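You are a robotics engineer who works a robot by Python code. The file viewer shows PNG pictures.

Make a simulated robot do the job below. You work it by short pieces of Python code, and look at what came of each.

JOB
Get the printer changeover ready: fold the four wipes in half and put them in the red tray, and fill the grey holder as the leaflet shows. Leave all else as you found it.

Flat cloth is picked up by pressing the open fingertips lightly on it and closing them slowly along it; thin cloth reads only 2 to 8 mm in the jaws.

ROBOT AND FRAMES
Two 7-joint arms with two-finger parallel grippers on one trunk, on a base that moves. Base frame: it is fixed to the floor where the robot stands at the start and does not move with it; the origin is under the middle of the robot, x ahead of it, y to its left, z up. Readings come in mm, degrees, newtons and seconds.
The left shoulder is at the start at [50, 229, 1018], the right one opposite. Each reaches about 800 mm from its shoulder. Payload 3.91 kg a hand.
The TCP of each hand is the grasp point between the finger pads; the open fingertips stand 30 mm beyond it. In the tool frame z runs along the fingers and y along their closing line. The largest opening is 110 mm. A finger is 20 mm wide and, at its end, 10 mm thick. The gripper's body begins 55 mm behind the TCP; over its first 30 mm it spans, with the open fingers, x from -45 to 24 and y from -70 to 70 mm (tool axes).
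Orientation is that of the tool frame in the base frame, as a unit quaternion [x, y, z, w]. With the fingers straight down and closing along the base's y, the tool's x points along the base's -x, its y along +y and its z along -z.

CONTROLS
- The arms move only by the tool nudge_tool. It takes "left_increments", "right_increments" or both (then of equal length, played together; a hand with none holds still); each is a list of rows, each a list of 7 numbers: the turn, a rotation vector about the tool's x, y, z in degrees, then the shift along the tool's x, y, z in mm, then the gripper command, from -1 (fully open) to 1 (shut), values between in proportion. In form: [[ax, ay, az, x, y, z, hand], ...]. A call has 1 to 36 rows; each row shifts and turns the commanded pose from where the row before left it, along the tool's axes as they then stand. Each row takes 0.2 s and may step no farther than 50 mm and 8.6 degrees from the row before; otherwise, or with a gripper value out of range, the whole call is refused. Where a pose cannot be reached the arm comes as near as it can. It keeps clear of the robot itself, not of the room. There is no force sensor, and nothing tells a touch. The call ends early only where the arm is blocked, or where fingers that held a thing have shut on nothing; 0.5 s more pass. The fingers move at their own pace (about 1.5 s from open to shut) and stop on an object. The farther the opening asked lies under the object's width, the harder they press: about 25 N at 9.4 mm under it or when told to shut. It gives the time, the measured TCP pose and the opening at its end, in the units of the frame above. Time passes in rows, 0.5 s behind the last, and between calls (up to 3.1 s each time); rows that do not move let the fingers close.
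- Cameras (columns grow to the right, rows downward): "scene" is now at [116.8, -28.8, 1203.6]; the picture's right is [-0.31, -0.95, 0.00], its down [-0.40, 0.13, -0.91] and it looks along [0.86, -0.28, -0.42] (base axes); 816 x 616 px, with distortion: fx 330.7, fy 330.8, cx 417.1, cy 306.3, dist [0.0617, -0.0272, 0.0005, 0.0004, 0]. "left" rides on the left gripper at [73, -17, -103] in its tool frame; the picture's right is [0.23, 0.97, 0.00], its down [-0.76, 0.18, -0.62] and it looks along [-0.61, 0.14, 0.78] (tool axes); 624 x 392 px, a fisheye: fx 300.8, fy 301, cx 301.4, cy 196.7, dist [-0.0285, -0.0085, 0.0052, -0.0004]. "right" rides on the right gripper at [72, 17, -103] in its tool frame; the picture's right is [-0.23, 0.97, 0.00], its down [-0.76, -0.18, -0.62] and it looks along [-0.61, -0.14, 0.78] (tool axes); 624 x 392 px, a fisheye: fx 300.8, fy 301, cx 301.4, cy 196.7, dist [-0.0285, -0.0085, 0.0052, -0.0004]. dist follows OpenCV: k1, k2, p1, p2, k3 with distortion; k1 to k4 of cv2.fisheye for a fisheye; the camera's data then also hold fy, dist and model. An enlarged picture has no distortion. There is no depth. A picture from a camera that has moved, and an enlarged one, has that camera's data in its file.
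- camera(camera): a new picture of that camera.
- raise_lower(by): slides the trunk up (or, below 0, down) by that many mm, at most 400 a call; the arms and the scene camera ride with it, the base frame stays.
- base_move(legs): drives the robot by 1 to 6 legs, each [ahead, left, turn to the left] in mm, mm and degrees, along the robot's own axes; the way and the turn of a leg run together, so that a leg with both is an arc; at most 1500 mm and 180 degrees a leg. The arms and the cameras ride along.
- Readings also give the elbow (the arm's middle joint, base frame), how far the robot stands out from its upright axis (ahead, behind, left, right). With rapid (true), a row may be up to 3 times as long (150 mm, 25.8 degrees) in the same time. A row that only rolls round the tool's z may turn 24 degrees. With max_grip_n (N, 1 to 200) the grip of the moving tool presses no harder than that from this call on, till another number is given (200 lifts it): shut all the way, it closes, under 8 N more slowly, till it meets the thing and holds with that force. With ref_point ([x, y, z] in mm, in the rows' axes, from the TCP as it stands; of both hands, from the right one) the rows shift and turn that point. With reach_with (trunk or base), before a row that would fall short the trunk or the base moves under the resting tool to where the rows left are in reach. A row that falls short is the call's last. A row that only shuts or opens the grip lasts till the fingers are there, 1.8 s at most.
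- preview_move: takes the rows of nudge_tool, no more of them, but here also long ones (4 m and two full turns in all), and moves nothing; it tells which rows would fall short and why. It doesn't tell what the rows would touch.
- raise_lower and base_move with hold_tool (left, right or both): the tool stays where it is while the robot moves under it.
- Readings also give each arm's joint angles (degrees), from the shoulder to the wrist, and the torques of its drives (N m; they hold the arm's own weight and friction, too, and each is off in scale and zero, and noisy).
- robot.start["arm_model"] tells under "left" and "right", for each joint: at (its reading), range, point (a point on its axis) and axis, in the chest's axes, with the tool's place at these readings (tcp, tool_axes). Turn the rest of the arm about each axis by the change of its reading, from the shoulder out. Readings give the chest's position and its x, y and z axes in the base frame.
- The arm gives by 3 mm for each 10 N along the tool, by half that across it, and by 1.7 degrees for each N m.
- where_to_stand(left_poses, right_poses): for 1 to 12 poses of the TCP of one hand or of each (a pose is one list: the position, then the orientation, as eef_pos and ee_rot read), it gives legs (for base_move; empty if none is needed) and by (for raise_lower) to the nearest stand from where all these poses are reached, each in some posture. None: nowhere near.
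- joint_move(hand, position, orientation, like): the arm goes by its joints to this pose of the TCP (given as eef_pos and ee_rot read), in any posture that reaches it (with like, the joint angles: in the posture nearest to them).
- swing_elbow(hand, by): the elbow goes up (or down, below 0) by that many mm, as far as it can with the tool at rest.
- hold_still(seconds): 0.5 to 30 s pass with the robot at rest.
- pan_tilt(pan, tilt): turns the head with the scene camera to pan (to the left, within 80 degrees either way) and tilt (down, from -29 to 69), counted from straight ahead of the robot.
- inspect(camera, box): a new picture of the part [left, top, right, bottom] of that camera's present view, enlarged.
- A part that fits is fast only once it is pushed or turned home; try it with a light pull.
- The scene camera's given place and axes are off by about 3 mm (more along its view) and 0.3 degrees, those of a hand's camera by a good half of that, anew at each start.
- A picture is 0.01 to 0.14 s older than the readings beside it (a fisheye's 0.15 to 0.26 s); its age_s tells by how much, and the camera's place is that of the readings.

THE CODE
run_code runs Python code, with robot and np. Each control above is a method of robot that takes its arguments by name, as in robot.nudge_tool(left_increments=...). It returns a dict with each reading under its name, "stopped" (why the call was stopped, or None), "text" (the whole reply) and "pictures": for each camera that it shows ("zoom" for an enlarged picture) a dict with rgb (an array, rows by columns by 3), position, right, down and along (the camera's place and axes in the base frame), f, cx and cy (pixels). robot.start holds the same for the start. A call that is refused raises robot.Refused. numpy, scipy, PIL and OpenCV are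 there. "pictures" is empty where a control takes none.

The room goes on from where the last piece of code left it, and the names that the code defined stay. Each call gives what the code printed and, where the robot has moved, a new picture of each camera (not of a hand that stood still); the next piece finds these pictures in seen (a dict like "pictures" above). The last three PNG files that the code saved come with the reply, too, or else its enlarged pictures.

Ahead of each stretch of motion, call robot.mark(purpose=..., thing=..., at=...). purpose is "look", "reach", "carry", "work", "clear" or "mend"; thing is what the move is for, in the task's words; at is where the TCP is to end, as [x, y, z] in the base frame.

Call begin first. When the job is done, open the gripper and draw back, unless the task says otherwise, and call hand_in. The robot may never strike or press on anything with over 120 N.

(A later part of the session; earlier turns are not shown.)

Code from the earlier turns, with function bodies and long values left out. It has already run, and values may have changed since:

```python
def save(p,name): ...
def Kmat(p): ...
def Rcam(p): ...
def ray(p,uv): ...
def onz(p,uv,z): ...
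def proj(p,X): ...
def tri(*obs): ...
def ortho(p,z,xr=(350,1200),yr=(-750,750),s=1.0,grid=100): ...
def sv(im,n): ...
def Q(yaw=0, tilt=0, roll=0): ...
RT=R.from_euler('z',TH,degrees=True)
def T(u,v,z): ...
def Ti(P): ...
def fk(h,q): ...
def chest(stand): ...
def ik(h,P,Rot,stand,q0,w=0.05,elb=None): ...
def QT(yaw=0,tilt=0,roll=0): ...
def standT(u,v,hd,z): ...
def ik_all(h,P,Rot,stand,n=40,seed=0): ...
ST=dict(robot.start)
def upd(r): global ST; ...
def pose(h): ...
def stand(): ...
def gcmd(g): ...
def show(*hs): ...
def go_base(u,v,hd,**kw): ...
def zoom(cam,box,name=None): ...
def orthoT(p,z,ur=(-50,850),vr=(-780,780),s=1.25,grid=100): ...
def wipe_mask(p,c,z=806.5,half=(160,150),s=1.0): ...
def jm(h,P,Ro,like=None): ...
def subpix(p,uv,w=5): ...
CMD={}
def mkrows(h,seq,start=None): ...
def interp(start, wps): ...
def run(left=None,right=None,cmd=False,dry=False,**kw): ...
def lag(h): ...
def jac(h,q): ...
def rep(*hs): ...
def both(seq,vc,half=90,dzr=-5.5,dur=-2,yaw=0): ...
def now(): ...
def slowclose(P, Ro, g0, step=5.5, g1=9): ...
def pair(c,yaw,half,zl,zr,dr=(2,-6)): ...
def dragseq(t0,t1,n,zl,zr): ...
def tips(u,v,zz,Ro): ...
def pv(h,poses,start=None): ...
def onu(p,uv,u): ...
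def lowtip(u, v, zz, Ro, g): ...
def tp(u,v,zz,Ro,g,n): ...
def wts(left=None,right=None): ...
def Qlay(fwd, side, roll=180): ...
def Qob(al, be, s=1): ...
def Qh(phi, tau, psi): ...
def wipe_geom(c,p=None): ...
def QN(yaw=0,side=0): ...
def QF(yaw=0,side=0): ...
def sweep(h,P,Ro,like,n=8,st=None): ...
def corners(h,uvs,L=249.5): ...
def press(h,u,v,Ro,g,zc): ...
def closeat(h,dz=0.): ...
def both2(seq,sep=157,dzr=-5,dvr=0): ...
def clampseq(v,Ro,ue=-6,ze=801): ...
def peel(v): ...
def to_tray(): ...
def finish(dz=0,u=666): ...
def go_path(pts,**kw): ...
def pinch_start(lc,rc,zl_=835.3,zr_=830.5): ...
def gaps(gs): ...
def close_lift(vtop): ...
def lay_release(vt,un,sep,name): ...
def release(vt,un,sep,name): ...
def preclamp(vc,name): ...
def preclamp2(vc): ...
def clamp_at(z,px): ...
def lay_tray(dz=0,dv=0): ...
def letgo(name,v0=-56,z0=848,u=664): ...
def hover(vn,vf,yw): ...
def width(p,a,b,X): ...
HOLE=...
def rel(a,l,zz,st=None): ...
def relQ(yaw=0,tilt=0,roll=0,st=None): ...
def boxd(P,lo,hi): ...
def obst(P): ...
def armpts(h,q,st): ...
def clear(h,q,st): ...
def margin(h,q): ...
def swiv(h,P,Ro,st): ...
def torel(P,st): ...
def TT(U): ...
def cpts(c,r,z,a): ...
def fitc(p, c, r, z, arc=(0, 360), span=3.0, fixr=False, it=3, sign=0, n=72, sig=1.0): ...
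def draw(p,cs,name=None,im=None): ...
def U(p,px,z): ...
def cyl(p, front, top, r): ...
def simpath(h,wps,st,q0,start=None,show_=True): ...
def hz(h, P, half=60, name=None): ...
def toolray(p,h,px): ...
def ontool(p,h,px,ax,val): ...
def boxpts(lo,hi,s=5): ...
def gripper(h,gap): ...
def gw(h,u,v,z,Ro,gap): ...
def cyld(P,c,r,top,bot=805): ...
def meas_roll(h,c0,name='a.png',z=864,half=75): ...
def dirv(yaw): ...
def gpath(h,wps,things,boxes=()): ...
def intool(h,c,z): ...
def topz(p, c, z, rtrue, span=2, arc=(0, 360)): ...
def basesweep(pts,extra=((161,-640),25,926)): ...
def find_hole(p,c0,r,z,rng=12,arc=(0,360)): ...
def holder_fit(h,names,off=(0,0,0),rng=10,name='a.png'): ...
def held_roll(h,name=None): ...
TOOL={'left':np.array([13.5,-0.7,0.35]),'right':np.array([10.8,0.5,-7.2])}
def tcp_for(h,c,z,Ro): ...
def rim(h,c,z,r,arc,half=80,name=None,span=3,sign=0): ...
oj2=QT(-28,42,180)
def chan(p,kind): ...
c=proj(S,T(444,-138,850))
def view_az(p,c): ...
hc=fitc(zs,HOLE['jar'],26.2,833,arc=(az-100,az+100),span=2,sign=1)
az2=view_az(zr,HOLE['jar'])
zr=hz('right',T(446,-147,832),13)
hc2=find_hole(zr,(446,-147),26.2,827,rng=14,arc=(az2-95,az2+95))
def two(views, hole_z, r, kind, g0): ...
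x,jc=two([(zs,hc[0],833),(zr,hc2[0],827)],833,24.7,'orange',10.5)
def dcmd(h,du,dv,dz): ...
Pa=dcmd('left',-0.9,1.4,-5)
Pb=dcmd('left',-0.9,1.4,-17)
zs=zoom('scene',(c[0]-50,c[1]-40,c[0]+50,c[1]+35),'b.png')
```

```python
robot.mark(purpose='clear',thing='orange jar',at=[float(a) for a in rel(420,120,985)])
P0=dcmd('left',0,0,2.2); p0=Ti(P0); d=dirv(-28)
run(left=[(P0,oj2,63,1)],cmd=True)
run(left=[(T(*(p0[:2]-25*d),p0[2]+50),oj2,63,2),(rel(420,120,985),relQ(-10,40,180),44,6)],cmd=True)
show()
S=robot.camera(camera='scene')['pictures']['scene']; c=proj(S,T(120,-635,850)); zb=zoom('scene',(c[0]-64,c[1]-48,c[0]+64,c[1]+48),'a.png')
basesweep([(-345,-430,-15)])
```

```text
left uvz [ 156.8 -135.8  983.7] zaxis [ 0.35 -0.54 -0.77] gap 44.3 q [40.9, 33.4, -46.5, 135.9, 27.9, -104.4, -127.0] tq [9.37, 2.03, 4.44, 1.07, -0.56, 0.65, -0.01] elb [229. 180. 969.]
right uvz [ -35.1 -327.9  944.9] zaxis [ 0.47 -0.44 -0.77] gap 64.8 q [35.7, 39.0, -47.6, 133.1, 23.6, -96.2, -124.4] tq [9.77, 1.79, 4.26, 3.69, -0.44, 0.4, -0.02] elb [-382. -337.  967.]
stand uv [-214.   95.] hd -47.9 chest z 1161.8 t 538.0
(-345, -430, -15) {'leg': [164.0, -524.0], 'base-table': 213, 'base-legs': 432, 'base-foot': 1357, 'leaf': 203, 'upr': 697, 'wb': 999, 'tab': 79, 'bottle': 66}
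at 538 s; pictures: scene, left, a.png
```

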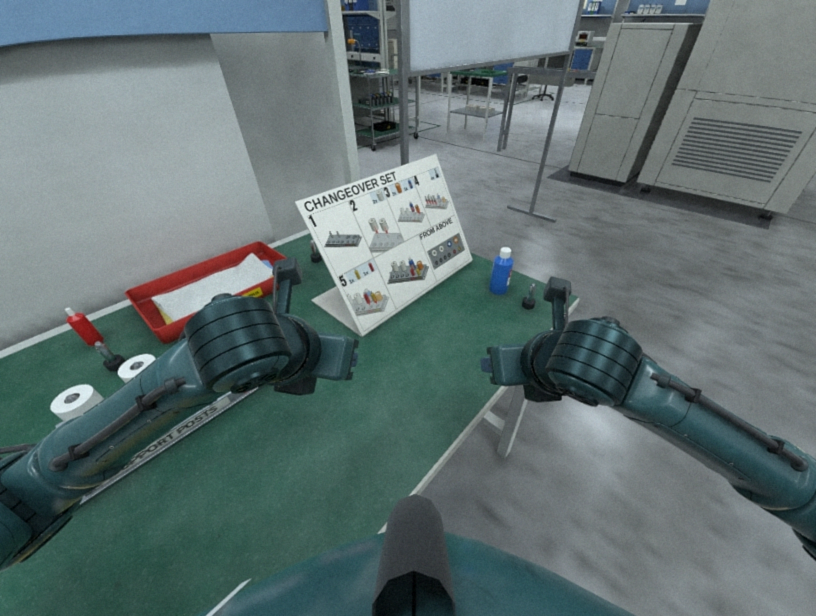

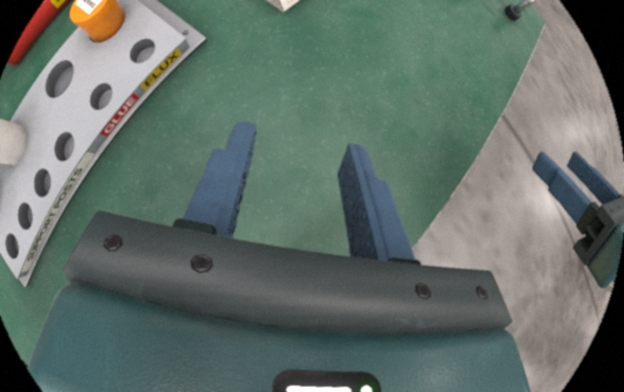

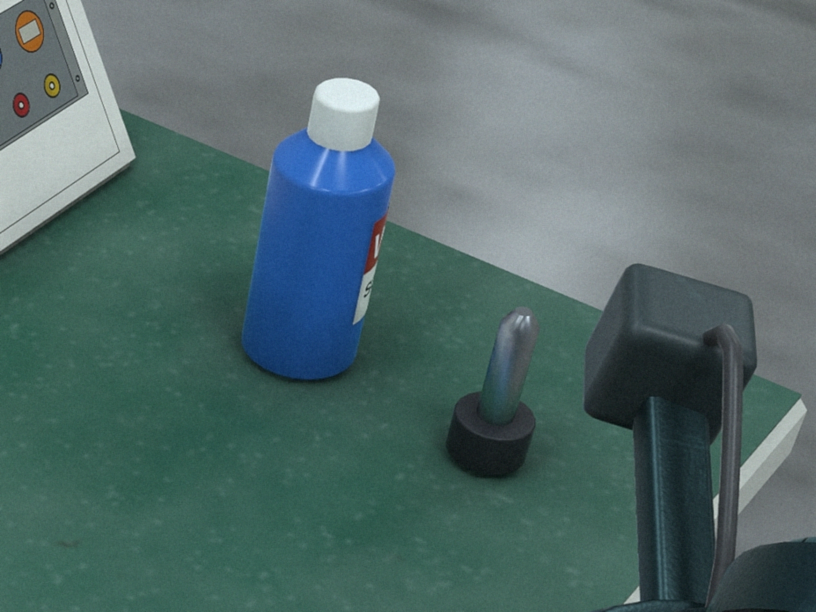

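```python
az=view_az(zb,(161,-640))
bb=fitc(chan(zb,'blue'),cyl(zb,(298,380),(346,96),22)[0],22,806,arc=(az-85,az+85),span=3,sign=-1); print('bottle bottom',bb,cyl(zb,(298,380),(346,96),bb[1]))
print('cap width',width(zb,(313,96),(379,99),T(*bb[0],922)),'body',width(zb,(270,172),(394,180),T(*bb[0],890)))
print('B',cyl(zb,(485,477),(521,311),14.5)); Bc=cyl(zb,(485,477),(521,311),14.5)[0]
print('base w',width(zb,(453,412),(535,421),T(*Bc,822)),'pin w',width(zb,(490,360),(530,368),T(*Bc,850)),'base top',cyl(zb,(485,477),(494,416),14.5))
BOT=bb[0]+np.array([3,-8]); obt=QT(15,40,180); d=dirv(15)
robot.mark(purpose='reach',thing='blue bottle',at=[float(a) for a in T(*(BOT-6*d),872)])
go_base(-345,-430,-15)
w=[(T(*(BOT-62*d),915),obt,68,3)]
print(gpath('right',w,{'bottle':(BOT,23,895),'cap':(BOT,13,920),'B':(Bc+[3,-8],8,868)}))
simpath('right',w,stand(),ST['right_joint angles'])
run(right=w)
show()
HB=hz('right',T(*BOT,900),100,'a.png')
```

```text
bottle bottom (array([ 167.14, -642.58]), 22.8, 0.07) (array([ 164.8, -644. ]), array([ 167.4, -642.7,  921.2]))
cap width 23.80043529261151 body 46.00398984289287
B (array([  75.7, -632.8]), array([  79.1, -631.6,  871.7]))
base w 29.555267466816908 pin w 14.309977715676741 base top (array([  75.7, -632.8]), array([  78.4, -631.9,  823. ]))
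{'bottle': 26.1, 'cap': 35.8, 'B': 27.2, 'table': np.float64(80.6)}
right q [  41.   35.  -50.  114.   37.  -74. -151.] err 0.1 marg 16 {'leaf': 236, 'upr': 644, 'sign': 669, 'wb': 999, 'cab': 999, 'tab': 117}
left uvz [  88.6 -431.9  983.4] zaxis [ 0.59 -0.26 -0.77] gap 44.3 q [40.9, 33.4, -46.4, 135.8, 28.0, -104.2, -127.1] tq [9.69, 1.77, 4.37, 0.98, -0.54, 0.62, 0.01] elb [ -25. -128.  969.]
right uvz [ 109.6 -665.9  915.8] zaxis [ 0.62  0.17 -0.76] gap 67.9 q [41.8, 36.2, -51.3, 114.5, 37.3, -73.2, -150.1] tq [11.96, 0.8, 4.77, 3.86, -0.37, 0.6, 0.03] elb [-224. -890.  977.]
stand uv [-350. -448.] hd -14.2 chest z 1161.7 t 544.1
at 544 s; pictures: scene, right, left, a.png
```

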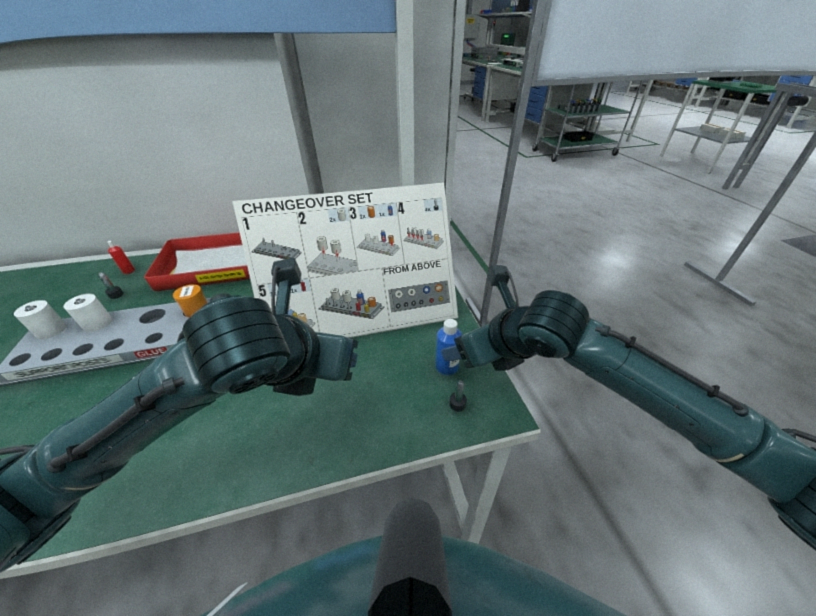

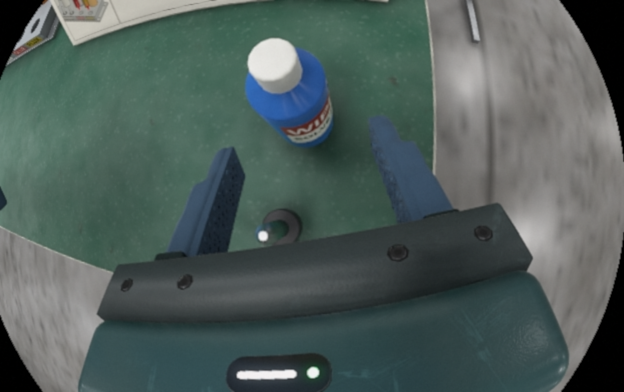

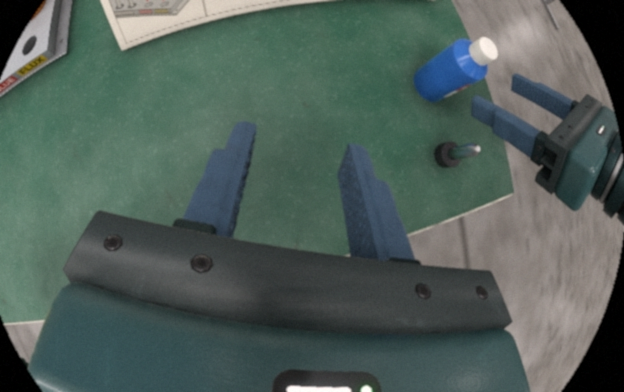

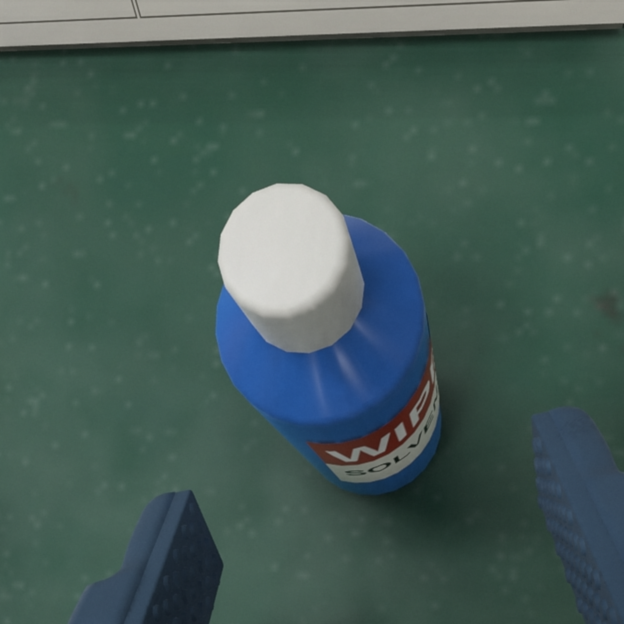

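```python
c0=U(HB,(285,250),914); cc,rc,ec=fitc(HB,c0,11.7,913.5,arc=(-100,100),span=2,sign=-1); print('cap',cc,rc,ec)
az=view_az(HB,BOT); bb=fitc(chan(HB,'blue'),cc,22.8,799.5,arc=(az-75,az+75),span=3,sign=-1,fixr=True); print('bottom',bb)
draw(HB,[(cc,rc,913.5),(bb[0],22.8,799.5)],'a.png')
BOT=(cc+bb[0])/2; Br=U(seen['right'],(263,235),865); print('post B in right frame',Br)
w=[(T(*(BOT-25*d),880),obt,64,2),(T(*(BOT-6*d),869),obt,64,2)]
m=gpath('right',w,{'bottle':(BOT,23,890),'cap':(BOT,12,915),'B':(Br[:2],7.5,866)}); print(m); assert min(m.values())>6
run(right=w,cmd=True)
gb,e,HB=rim('right',BOT,913.5,11.8,(0,360),half=90,name='b.png',sign=-1,span=4); print(gb,e,intool('right',gb[:2],gb[2]),lag('right'))
```

```text
cap [ 168.2  -645.74] 12.18 0.07
bottom (array([ 166.86, -646.75]), 22.8, 0.08)
post B in right frame [  78.42 -636.82  865.  ]
{'bottle': 8.9, 'cap': 16.2, 'B': 20.0, 'table': np.float64(34.6)}
[ 165.7  -649.14  916.19] 0.08 [ 33.42   3.01 -32.9 ] [-1.06  0.46  0.5 ]
at 545 s; pictures: scene, right, a.png, b.png
```

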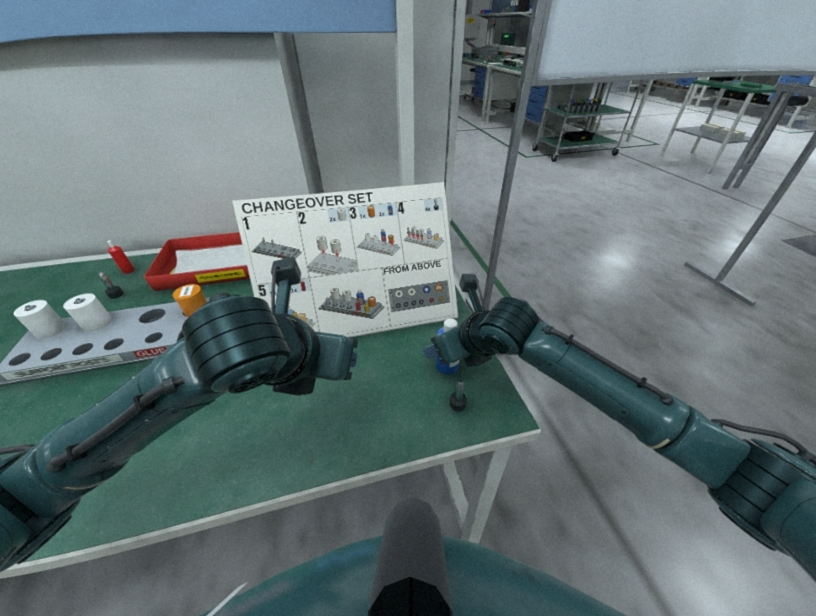

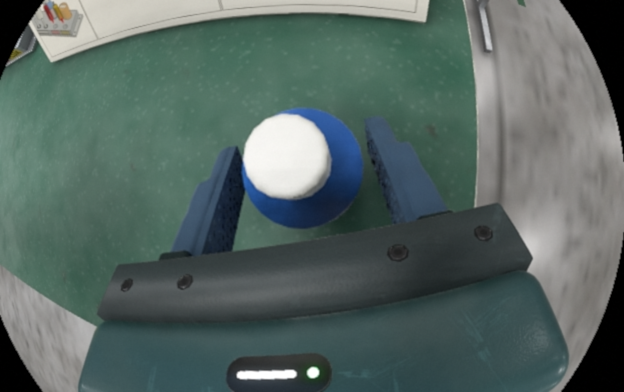

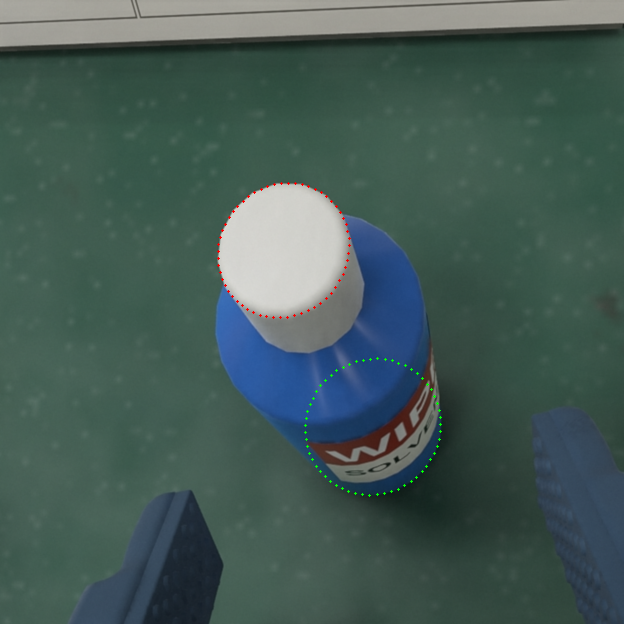

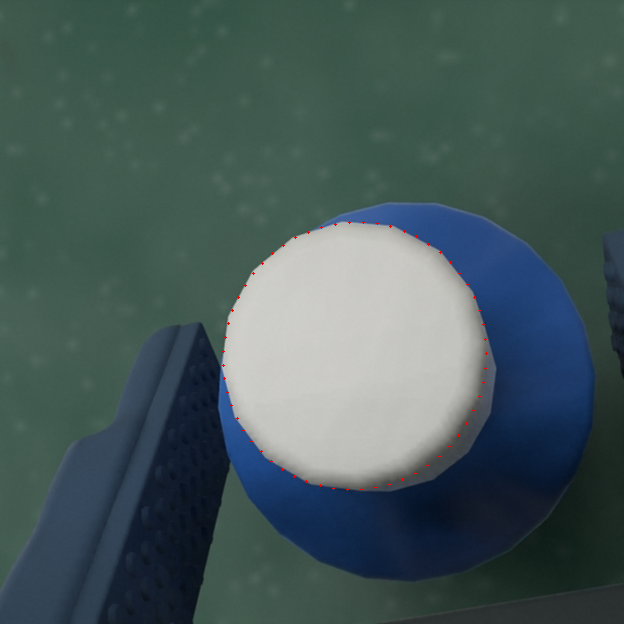

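```python
P0=CMD['right'][0]+obt.apply([0,2.3,0])
run(right=[(P0,obt,62,1),(P0,obt,0,1)],cmd=True,max_grip_n=20)
print('gap',ST['right_finger_gap'],lag('right')); assert 40<ST['right_finger_gap']<49
gb,e,HB=rim('right',gb,gb[2],11.8,(0,360),half=90,sign=-1,span=3); TOOL['right']=intool('right',gb[:2],gb[2]); print(gb,TOOL['right'],Ti(pose('right')[0]))
p0=Ti(P0); PB=np.array([80.,-630]); opb=QT(-35,40,180); d=dirv(-35)
robot.mark(purpose='reach',thing='support post (front), bottle carried aside',at=[float(a) for a in T(*(PB-6*d),867)])
wr=[(T(p0[0]-2,p0[1]-4,p0[2]+55),obt,0,2),(T(110,-730,985),QT(5,40,180),0,3),(rel(425,-245,1000),relQ(5,40,180),0,3)]
wl=[(pose('left')[0],pose('left')[1],44,3),(T(*(PB-28*d),912),opb,40,5)]
simpath('right',wr,stand(),ST['right_joint angles']); simpath('left',wl,stand(),ST['left_joint angles'])
run(left=wl,right=wr)
show()
HP=hz('left',T(*PB,860),60,'a.png')
```

```text
gap 45.5 [-0.61  0.25  0.4 ]
[ 165.54 -649.65  916.12] [ 33.02   0.84 -33.26] [ 161.72 -649.76  869.4 ]
right q [  35.   61.  -32.  138.   46.  -87. -128.] err 0.1 marg 5 {'leaf': 183, 'upr': 594, 'sign': 618, 'wb': 967, 'cab': 999, 'tab': 98}
left q [  43.    8.  -66.  110.   13.  -93. -127.] err 0.0 marg 8 {'leaf': 268, 'upr': 698, 'sign': 675, 'wb': 999, 'cab': 999, 'tab': 79}
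left uvz [  57.4 -614.2  912.6] zaxis [ 0.53 -0.37 -0.77] gap 41.2 q [43.9, 7.8, -66.3, 110.2, 13.4, -93.1, -126.7] tq [10.28, -2.27, 4.57, 2.47, -0.61, 0.64, 0.04] elb [ -24. -267.  943.]
right uvz [   3.  -789.8 1001. ] zaxis [ 0.63 -0.1  -0.77] gap 45.5 q [35.0, 61.2, -31.8, 137.8, 46.3, -87.0, -129.1] tq [9.47, 4.46, 4.95, 1.94, -0.59, 0.4, -0.03] elb [-322. -964. 1041.]
stand uv [-350. -448.] hd -14.2 chest z 1161.0 t 548.7
at 549 s; pictures: scene, right, left, a.png
```

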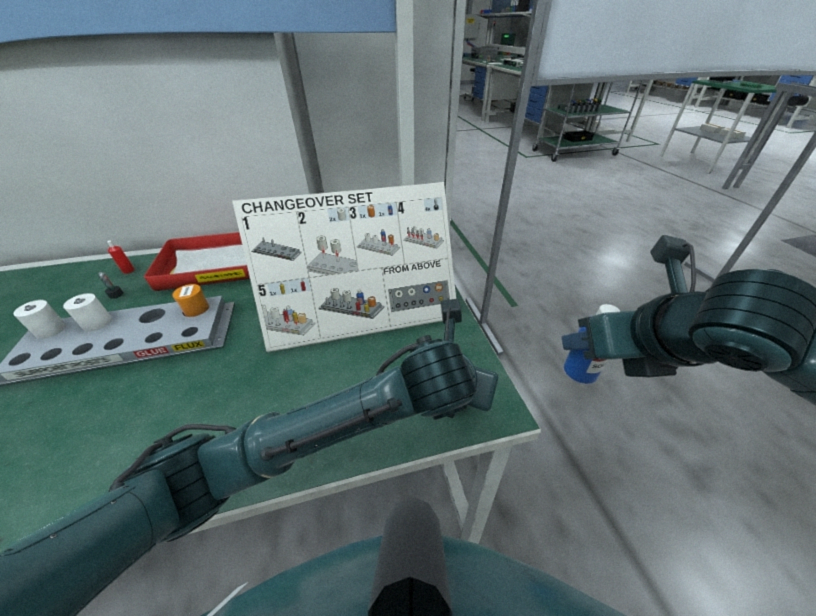

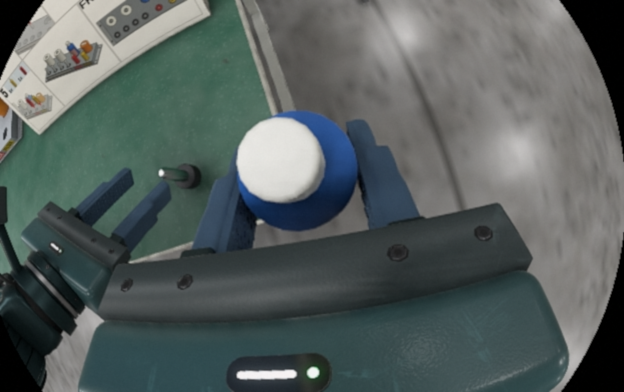

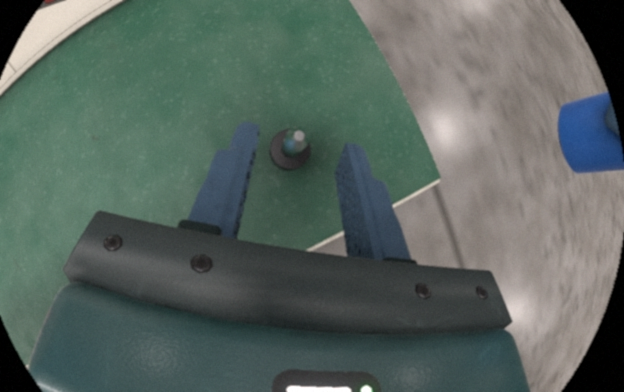

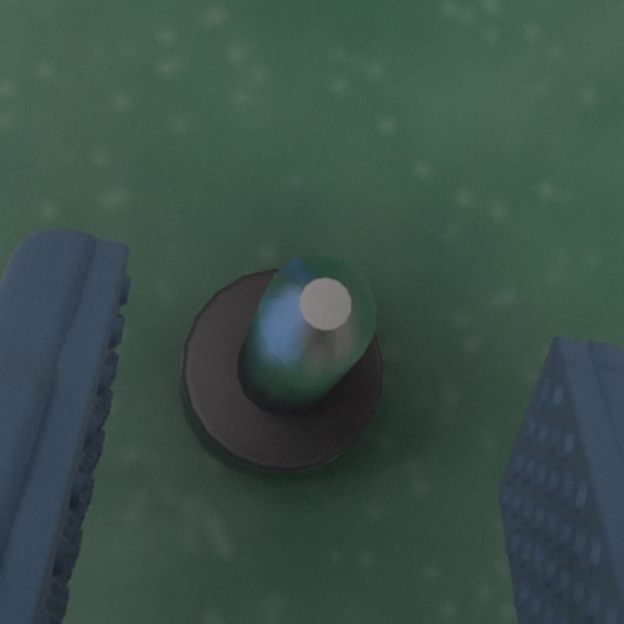

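```python
def green(p):
    a=p['rgb'].astype(float); q=dict(p); q['rgb']=np.repeat(np.clip(4*(a[...,1]-a[...,0])+60,0,255)[...,None],3,2).astype(np.uint8); return q
for dz in (0,4,8):
    t=fitc(HP,U(HP,(325,304),871.5+dz),2.9,871.5+dz,span=1.2); b=fitc(HP,U(HP,(283,370),823+dz),14.5,823+dz,span=1.5); print(dz,t,b)
dz=4; t=fitc(HP,U(HP,(325,304),871.5+dz),2.9,871.5+dz,span=1.2); PB=t[0]
w=[(T(*(PB-14*d),885),opb,36,2),(T(*(PB-6*d),866),opb,34,2)]
run(left=w,cmd=True)
HP=hz('left',T(*PB,860),60,'a.png'); print(lag('left'),proj(HP,T(*PB,875.5)),proj(HP,T(*PB,827)))
```

```text
0 (array([  80.83, -630.14]), 3.03, 0.01) (array([  81.29, -631.07]), 14.92, 0.05)
4 (array([  80.28, -629.27]), 2.96, 0.0) (array([  80.85, -630.37]), 14.64, 0.06)
8 (array([  79.71, -628.4 ]), 2.89, 0.0) (array([  80.41, -629.67]), 14.36, 0.06)
[-0.75  0.33 -0.5 ] [340.11 301.79] [268.35 355.87]
at 550 s; pictures: scene, left, a.png
```

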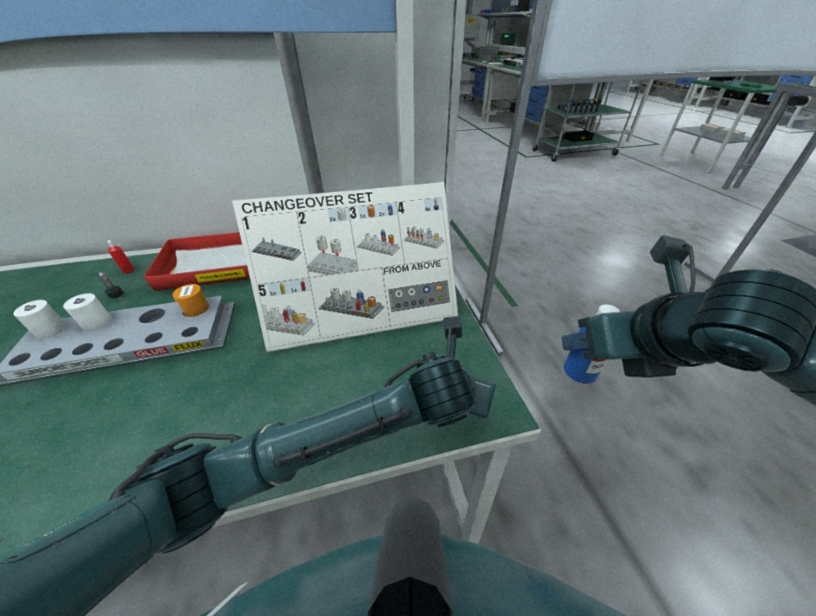

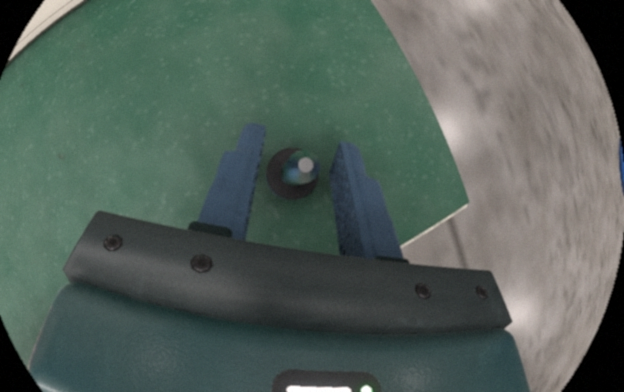

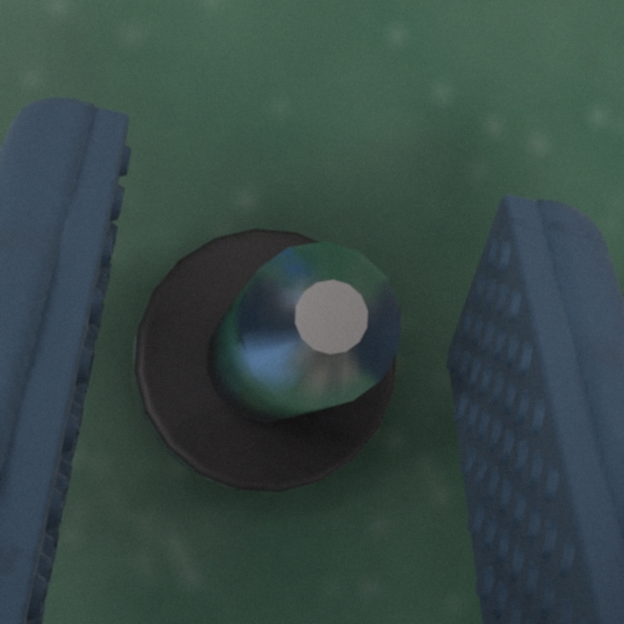

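```python
t=fitc(HP,U(HP,(331,317),875.5),2.96,875.5,span=1.0); b=fitc(HP,U(HP,(265,360),827),14.6,827,span=1.5,arc=(30,280)); print(t,b)
tt=intool('left',t[0],875.5); print(tt)
P0=CMD['left'][0]+opb.apply([0,float(np.clip(tt[1]+1.5,-4,4)),0])
run(left=[(P0,opb,30,1),(P0,opb,0,1)],cmd=True,max_grip_n=20)
print('gap',ST['left_finger_gap'],lag('left')); assert 8<ST['left_finger_gap']<18
HP=hz('left',T(*PB,860),60); t=fitc(HP,t[0],2.96,875.5,span=2.0,sign=-1); b=fitc(HP,b[0],14.6,827,span=2.5,arc=[(-70,0),(110,180)]); print(t,b)
draw(HP,[(t[0],t[1],875.5),(b[0],b[1],827)],'a.png')
TOOL['left']=intool('left',t[0],875.5); print(TOOL['left'],intool('left',b[0],827))
p0=Ti(P0)
robot.mark(purpose='carry',thing='blue bottle and support post',at=[float(a) for a in T(440,-60,877)])
run(left=[(T(p0[0]-3,p0[1]+3,p0[2]+45),opb,0,2),(rel(430,150,985),relQ(-10,40,180),0,5)],cmd=True)
show()
basesweep([(-250,-70,0)],None)
```

```text
(array([  79.51, -628.13]), 2.92, 0.01) (array([  80.01, -629.07]), 14.56, 0.12)
[10.65 -0.68 -4.13]
gap 13.7 [-0.01 -0.23  0.  ]
(array([  79.75, -628.33]), 2.95, 0.0) (array([  80.19, -628.9 ]), 14.7, 0.05)
[ 9.85 -1.51 -4.14] [-20.74  -1.1   33.5 ]
left uvz [ 103.9 -407.6  985.6] zaxis [ 0.58 -0.26 -0.77] gap 13.3 q [40.1, 39.3, -42.8, 135.7, 32.6, -99.8, -128.5] tq [10.31, 2.2, 4.9, 1.16, -0.78, 0.56, 0.02] elb [-31. -99. 981.]
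right uvz [   3.  -790.1 1000.5] zaxis [ 0.63 -0.1  -0.77] gap 45.5 q [34.8, 61.2, -31.9, 137.8, 46.1, -86.9, -129.2] tq [9.49, 4.31, 5.21, 2.11, -0.56, 0.54, -0.02] elb [-323. -964. 1041.]
stand uv [-350. -448.] hd -14.2 chest z 1161.7 t 553.2
(-250, -70, 0) {'leg': [52.0, 388.0], 'base-table': 250, 'base-legs': 425, 'base-foot': 1351, 'leaf': 152, 'upr': 639, 'wb': 999, 'tab': 116}
at 553 s; pictures: scene, left, a.png
```

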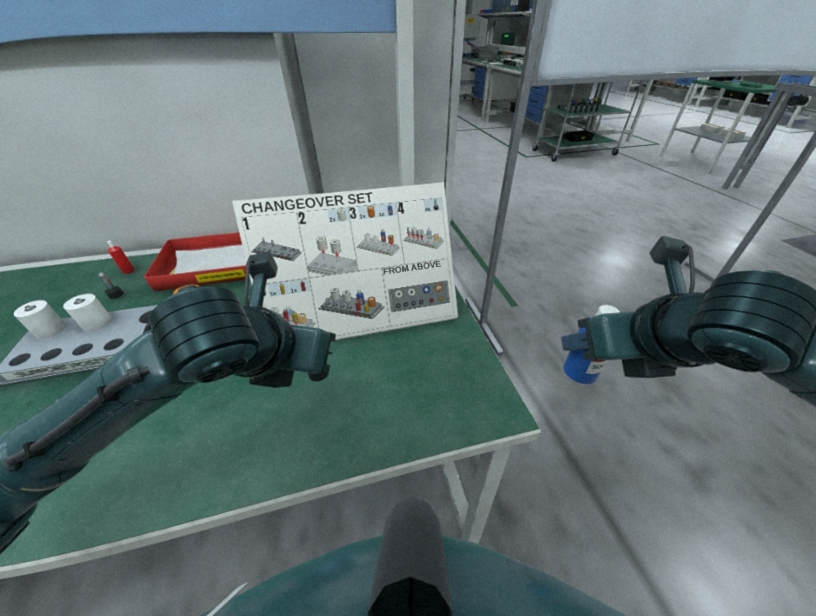

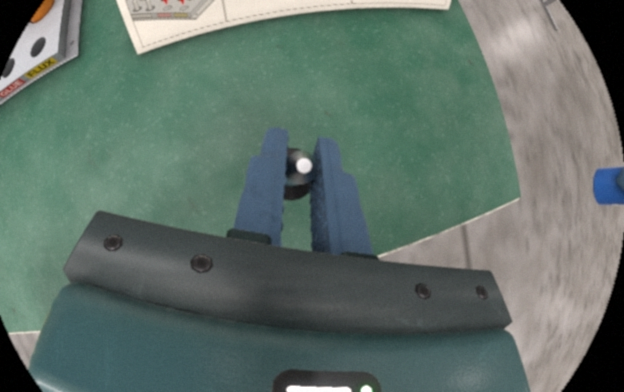

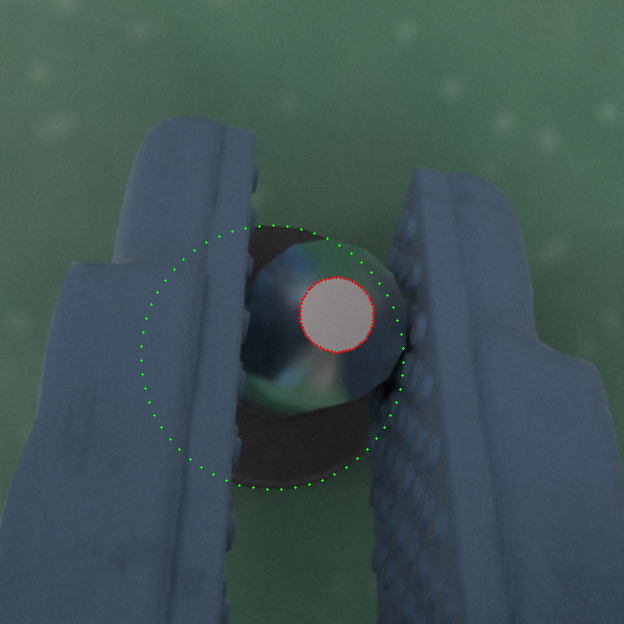

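```python
go_base(-200,-40,0)
show()
ob2=QT(15,40,180); d=dirv(15); HBo=np.array([447.,-61])
w=[(tcp_for('right',HBo-62*d,827+116.5+26,ob2),ob2,0,7)]
simpath('right',w,stand(),ST['right_joint angles'])
run(right=w)
show('right')
xr,HRr=holder_fit('right',['bottle'],off=(2.7,-8.5,-6.6),rng=8,name='a.png')
```

```text
left uvz [227.5 111.2 985.3] zaxis [ 0.63 -0.1  -0.77] gap 13.3 q [40.1, 39.2, -42.9, 135.6, 32.4, -99.7, -128.5] tq [10.32, 1.98, 4.74, 0.69, -0.71, 0.59, -0.03] elb [ 18. 376. 981.]
right uvz [ 226.7 -283.7 1000.5] zaxis [ 0.64  0.06 -0.77] gap 45.5 q [34.9, 61.2, -31.9, 137.8, 46.1, -86.9, -129.2] tq [8.6, 5.24, 5.33, 2.09, -0.54, 0.56, -0.04] elb [ -44. -534. 1041.]
stand uv [-203.  -41.] hd 0.1 chest z 1161.3 t 557.4
right q [  53.   17.  -56.   91.   26.  -77. -139.] err 0.1 marg 10 {'leaf': 92, 'upr': 653, 'sign': 409, 'wb': 999, 'cab': 806, 'tab': 118}
right uvz [383.3 -76.6 923.4] zaxis [ 0.62  0.16 -0.77] gap 45.5 q [52.6, 17.2, -56.0, 91.4, 26.5, -77.8, -139.1] tq [15.66, -1.34, 5.14, 5.11, -0.39, 0.53, -0.03] elb [  96. -342.  988.]
stand uv [-203.  -41.] hd 0.1 chest z 1161.7 t 559.3
  bottle [448.13 -61.68] 24.25 0.05 d [ 3.6 -9. ]
off [ 3.63 -8.98 -6.6  -0.  ] res 0.0
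at 559 s; pictures: scene, right, left, a.png
```

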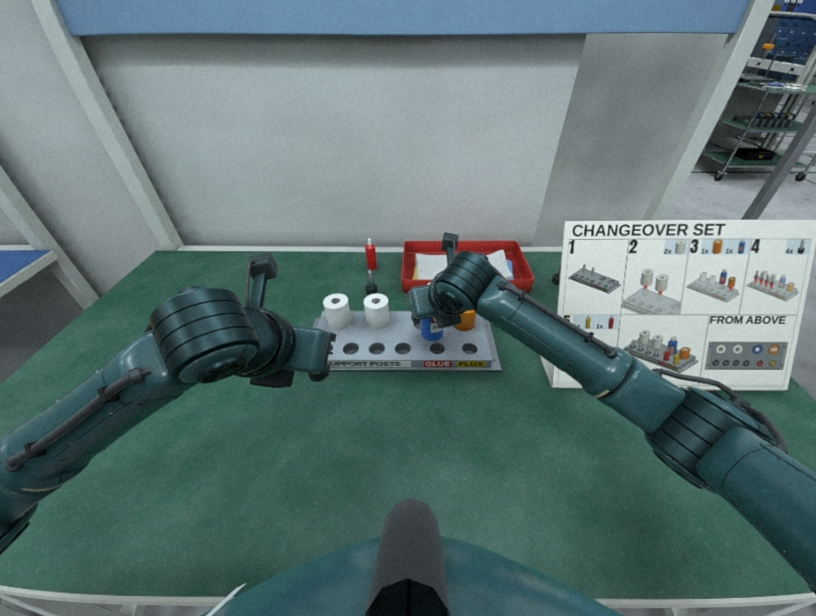

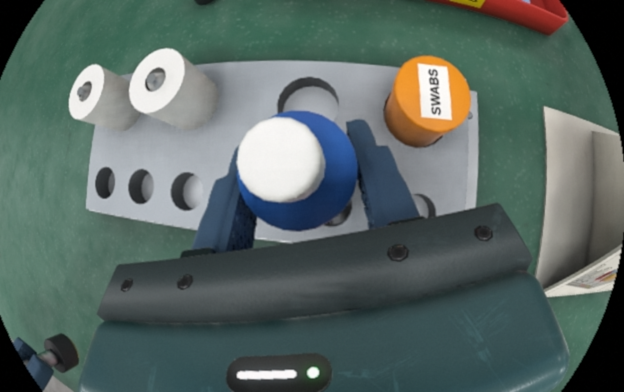

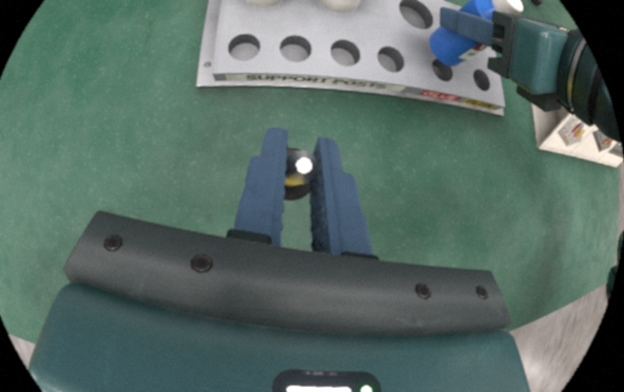

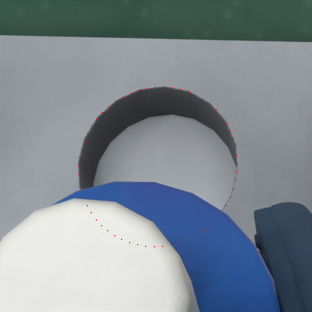

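```python
P,Ro=pose('right'); g=Ti(P+Ro.apply(TOOL['right'])); gb,e,HB=rim('right',g,g[2],11.8,(0,360),half=90,sign=-1,span=3); print(intool('right',gb[:2],gb[2]),TOOL['right']); TOOL['right']=intool('right',gb[:2],gb[2])
tgt=HRr['bottle']+[0.4,0.5]
run(right=[(tcp_for('right',tgt-20*d,826.5+115.5+16,ob2),ob2,0,2),(tcp_for('right',tgt,826.5+115.5+8,ob2),ob2,0,2)],cmd=True); print(lag('right'))
def sz(P,half=45,name=None):
    S=robot.camera(camera='scene')['pictures']['scene']; c=proj(S,P); return zoom('scene',(c[0]-half,c[1]-half*.755,c[0]+half,c[1]+half*.755),name)
zs=sz(T(444,-53,845),45,'a.png'); zl=hz('left',T(450,-50,845),28,'b.png')
```

```text
[ 32.85   0.87 -33.49] [ 33.02   0.84 -33.26]
[-0.18  0.2   0.37]
at 561 s; pictures: scene, right, a.png, b.png
```

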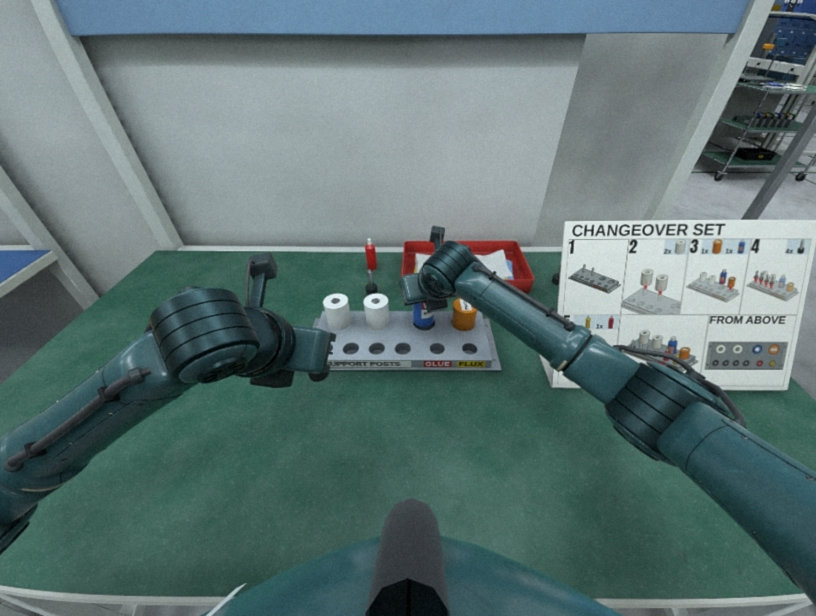

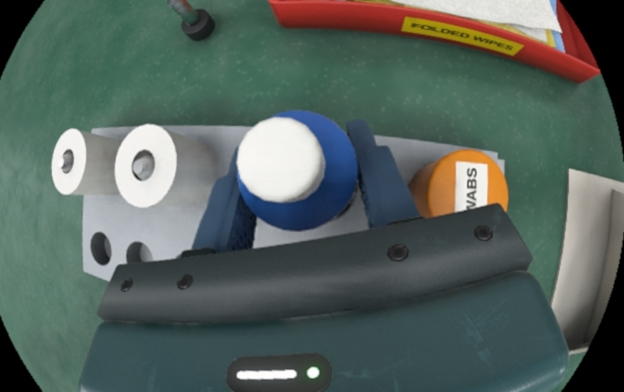

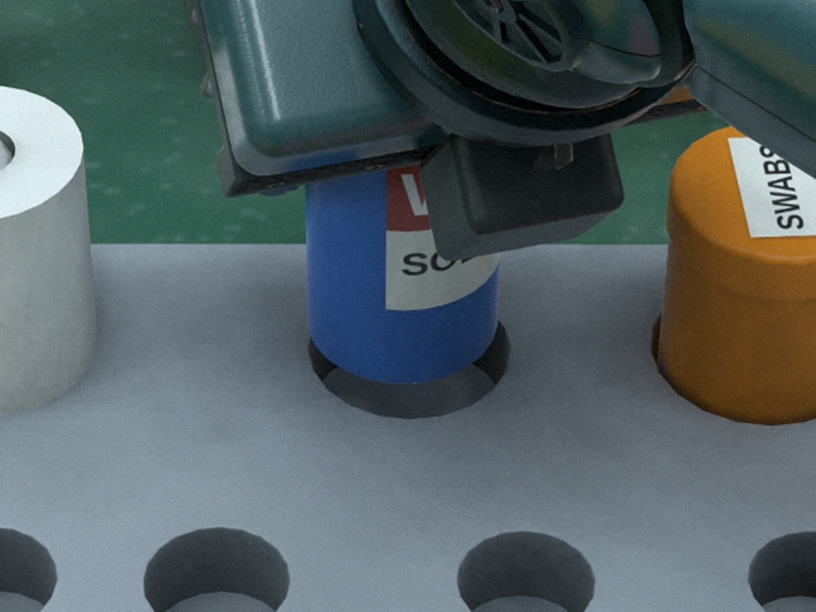

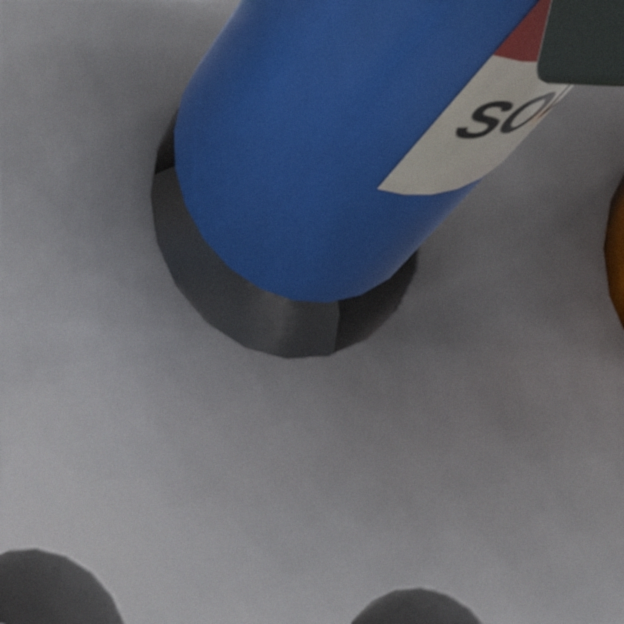

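```python
def holeview(p,c0,r,z,rng=8,w=90):
    az=view_az(p,c0); h=find_hole(p,c0,r,z,rng=rng,arc=(az-w,az+w)); print('  hole',h); return (p,h[0],z)
v1=holeview(zs,HOLE['bottle'],24.2,833,4); v2=holeview(zl,(450,-50),24.2,838)
x,jc=two([v1,v2],833,22.8,'blue',9.5)
draw(zl,[(v2[1],24.2,838),(jc[0],22.8,847.5)],'a.png')
```

```text
hole (array([444.28, -52.41]), 24.28, 0.08)
  hole (array([451.97, -50.59]), 24.56, 0.08)
  view 179 (array([444.88, -50.54]), 22.8, 0.05) ahead 0.55 left 1.88 k 1.1
  view 142 (array([452.56, -47.34]), 22.8, 0.08) ahead -1.53 left 2.93 k 1.12
du,dv,gap [2.46 1.89 7.62] res [ 0.07 -0.21  0.07  0.21]
at 561 s; pictures: a.png
```

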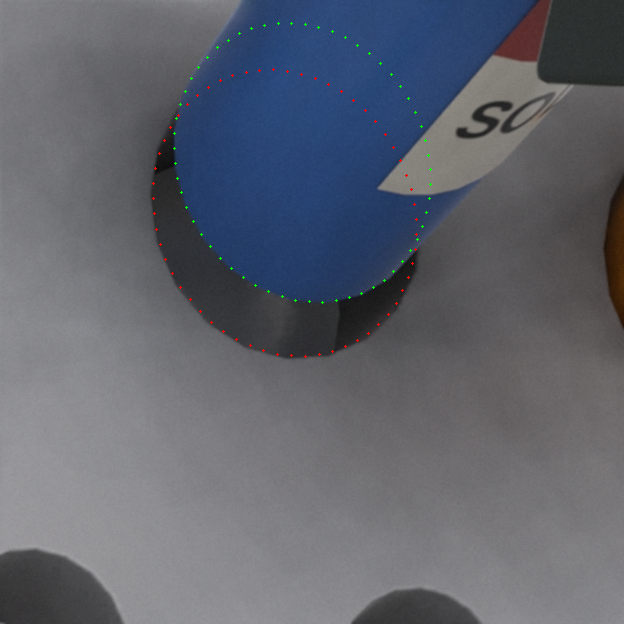

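```python
def insert(h,Ro,dx,gap,depth=20,first=6):
    Pa=dcmd(h,-dx[0],-dx[1],-max(gap-4,0)); Pb=dcmd(h,-dx[0],-dx[1],-(gap+first)); l0=lag(h)
    run(**{h:[(Pa,Ro,0,2),(Pb,Ro,0,3)]},cmd=True); print('lag',l0,lag(h),ST[h+'_finger_gap'])
    assert lag(h)[2]-l0[2]<1.6,'blocked'
    run(**{h:[(dcmd(h,0,0,-(depth-first)),Ro,0,3)]},cmd=True); print('lag',lag(h),Ti(pose(h)[0]))
insert('right',ob2,(2.3,1.9),7.4,depth=20.5)
zs=sz(T(444,-53,845),45,'a.png'); zl=hz('left',T(450,-50,845),28,'b.png')
```

```text
lag [-0.18  0.2   0.37] [-0.86  0.51  0.87] 45.5
lag [-1.07  0.43  1.47] [441.42 -62.75 876.8 ]
at 563 s; pictures: scene, right, a.png, b.png
```

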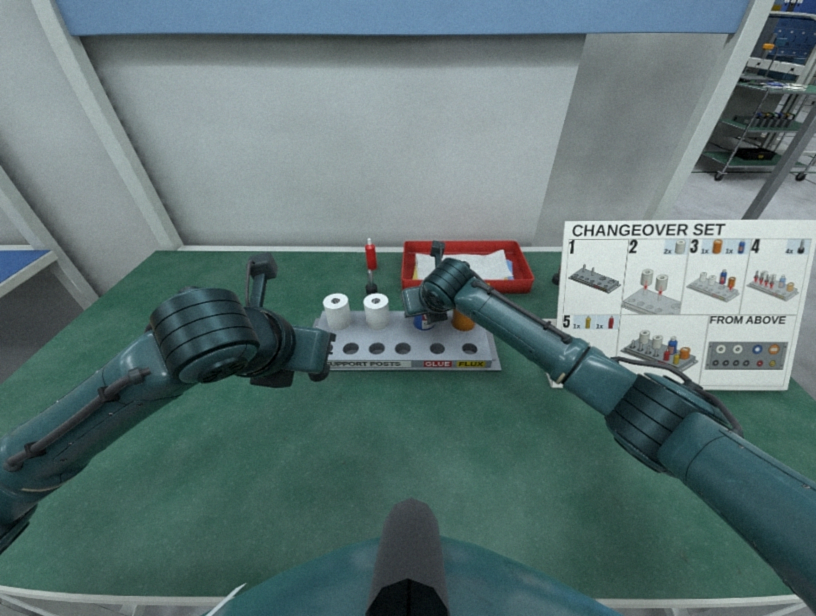

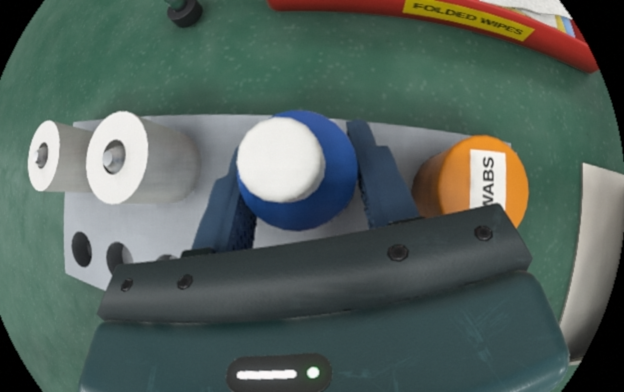

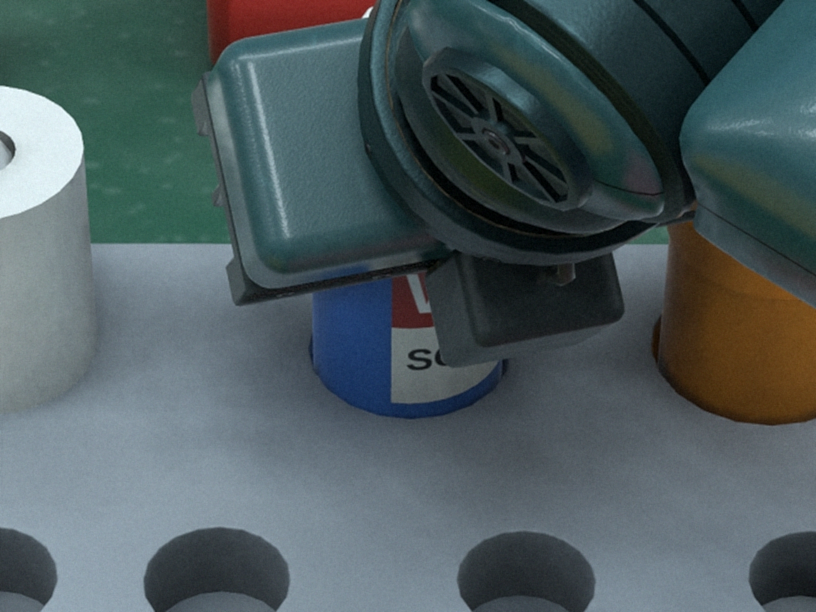

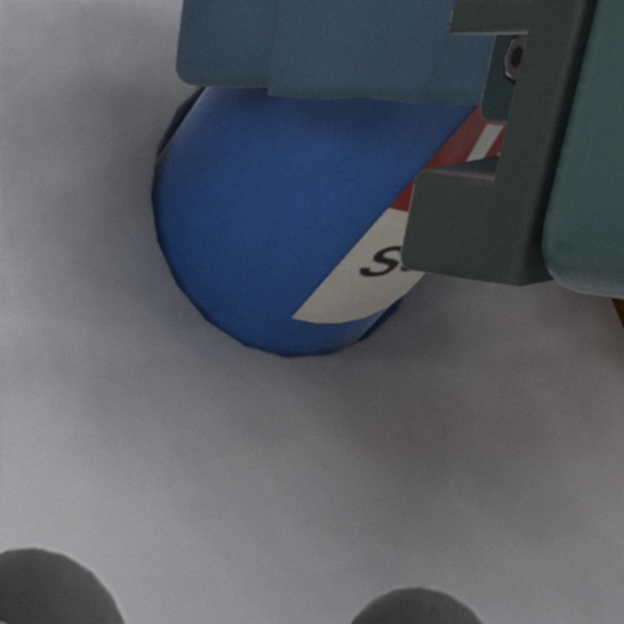

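```python
robot.mark(purpose='clear',thing='blue bottle',at=[float(a) for a in rel(440,-120,985)])
P0=dcmd('right',0,0,1.0); p0=Ti(P0)
run(right=[(P0,ob2,60,1)],cmd=True)
op=QT(-10,40,180); dp=dirv(-10); H1=np.array(HOLE['p1'])+[5.5,2.5]
robot.mark(purpose='carry',thing='support post into the first hole',at=[float(a) for a in tcp_for('left',H1,838+46.5,op)])
wr=[(T(*(p0[:2]-48*d),p0[2]+40),ob2,60,2),(rel(440,-120,985),relQ(8,40,180),40,5)]
wl=[(pose('left')[0],pose('left')[1],0,2),(tcp_for('left',H1-42*dp,838+66.5+18,op),op,0,5)]
print(gpath('right',wr,{'bottle':((446,-62),23,897),'cap':((446,-62),12,924)}))
run(left=wl,right=wr)
show()
xl,HL=holder_fit('left',['p1','p2','p3'],off=(5.5,2.5,5),rng=6,name='a.png')
```

```text
{'bottle': 6.7, 'cap': 17.7, 'table': np.float64(49.6)}
left uvz [326.2 156.5 913.2] zaxis [ 0.63 -0.11 -0.77] gap 13.3 q [37.7, 41.7, -43.6, 112.3, 32.4, -76.1, -141.3] tq [11.46, 4.15, 5.7, 2.17, -0.69, 0.67, 0.01] elb [  5. 387. 980.]
right uvz [ 237.3 -160.3  984.5] zaxis [ 0.64  0.09 -0.76] gap 40.3 q [44.2, 34.4, -48.6, 132.5, 29.0, -101.8, -124.7] tq [10.76, 0.73, 3.98, 2.78, -0.38, 0.28, -0.06] elb [  44. -430.  981.]
stand uv [-203.  -41.] hd 0.1 chest z 1161.1 t 565.9
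  p1 [372.02 151.3 ] 16.46 0.07 d [4.3 3.7]
  p2 [372.81  99.01] 16.5 0.08 d [5.1 3.5]
  p3 [373.63  46.51] 16.47 0.07 d [5.9 3.1]
off [6.2  4.43 6.15 0.84] res 0.07
at 566 s; pictures: scene, right, left, a.png
```

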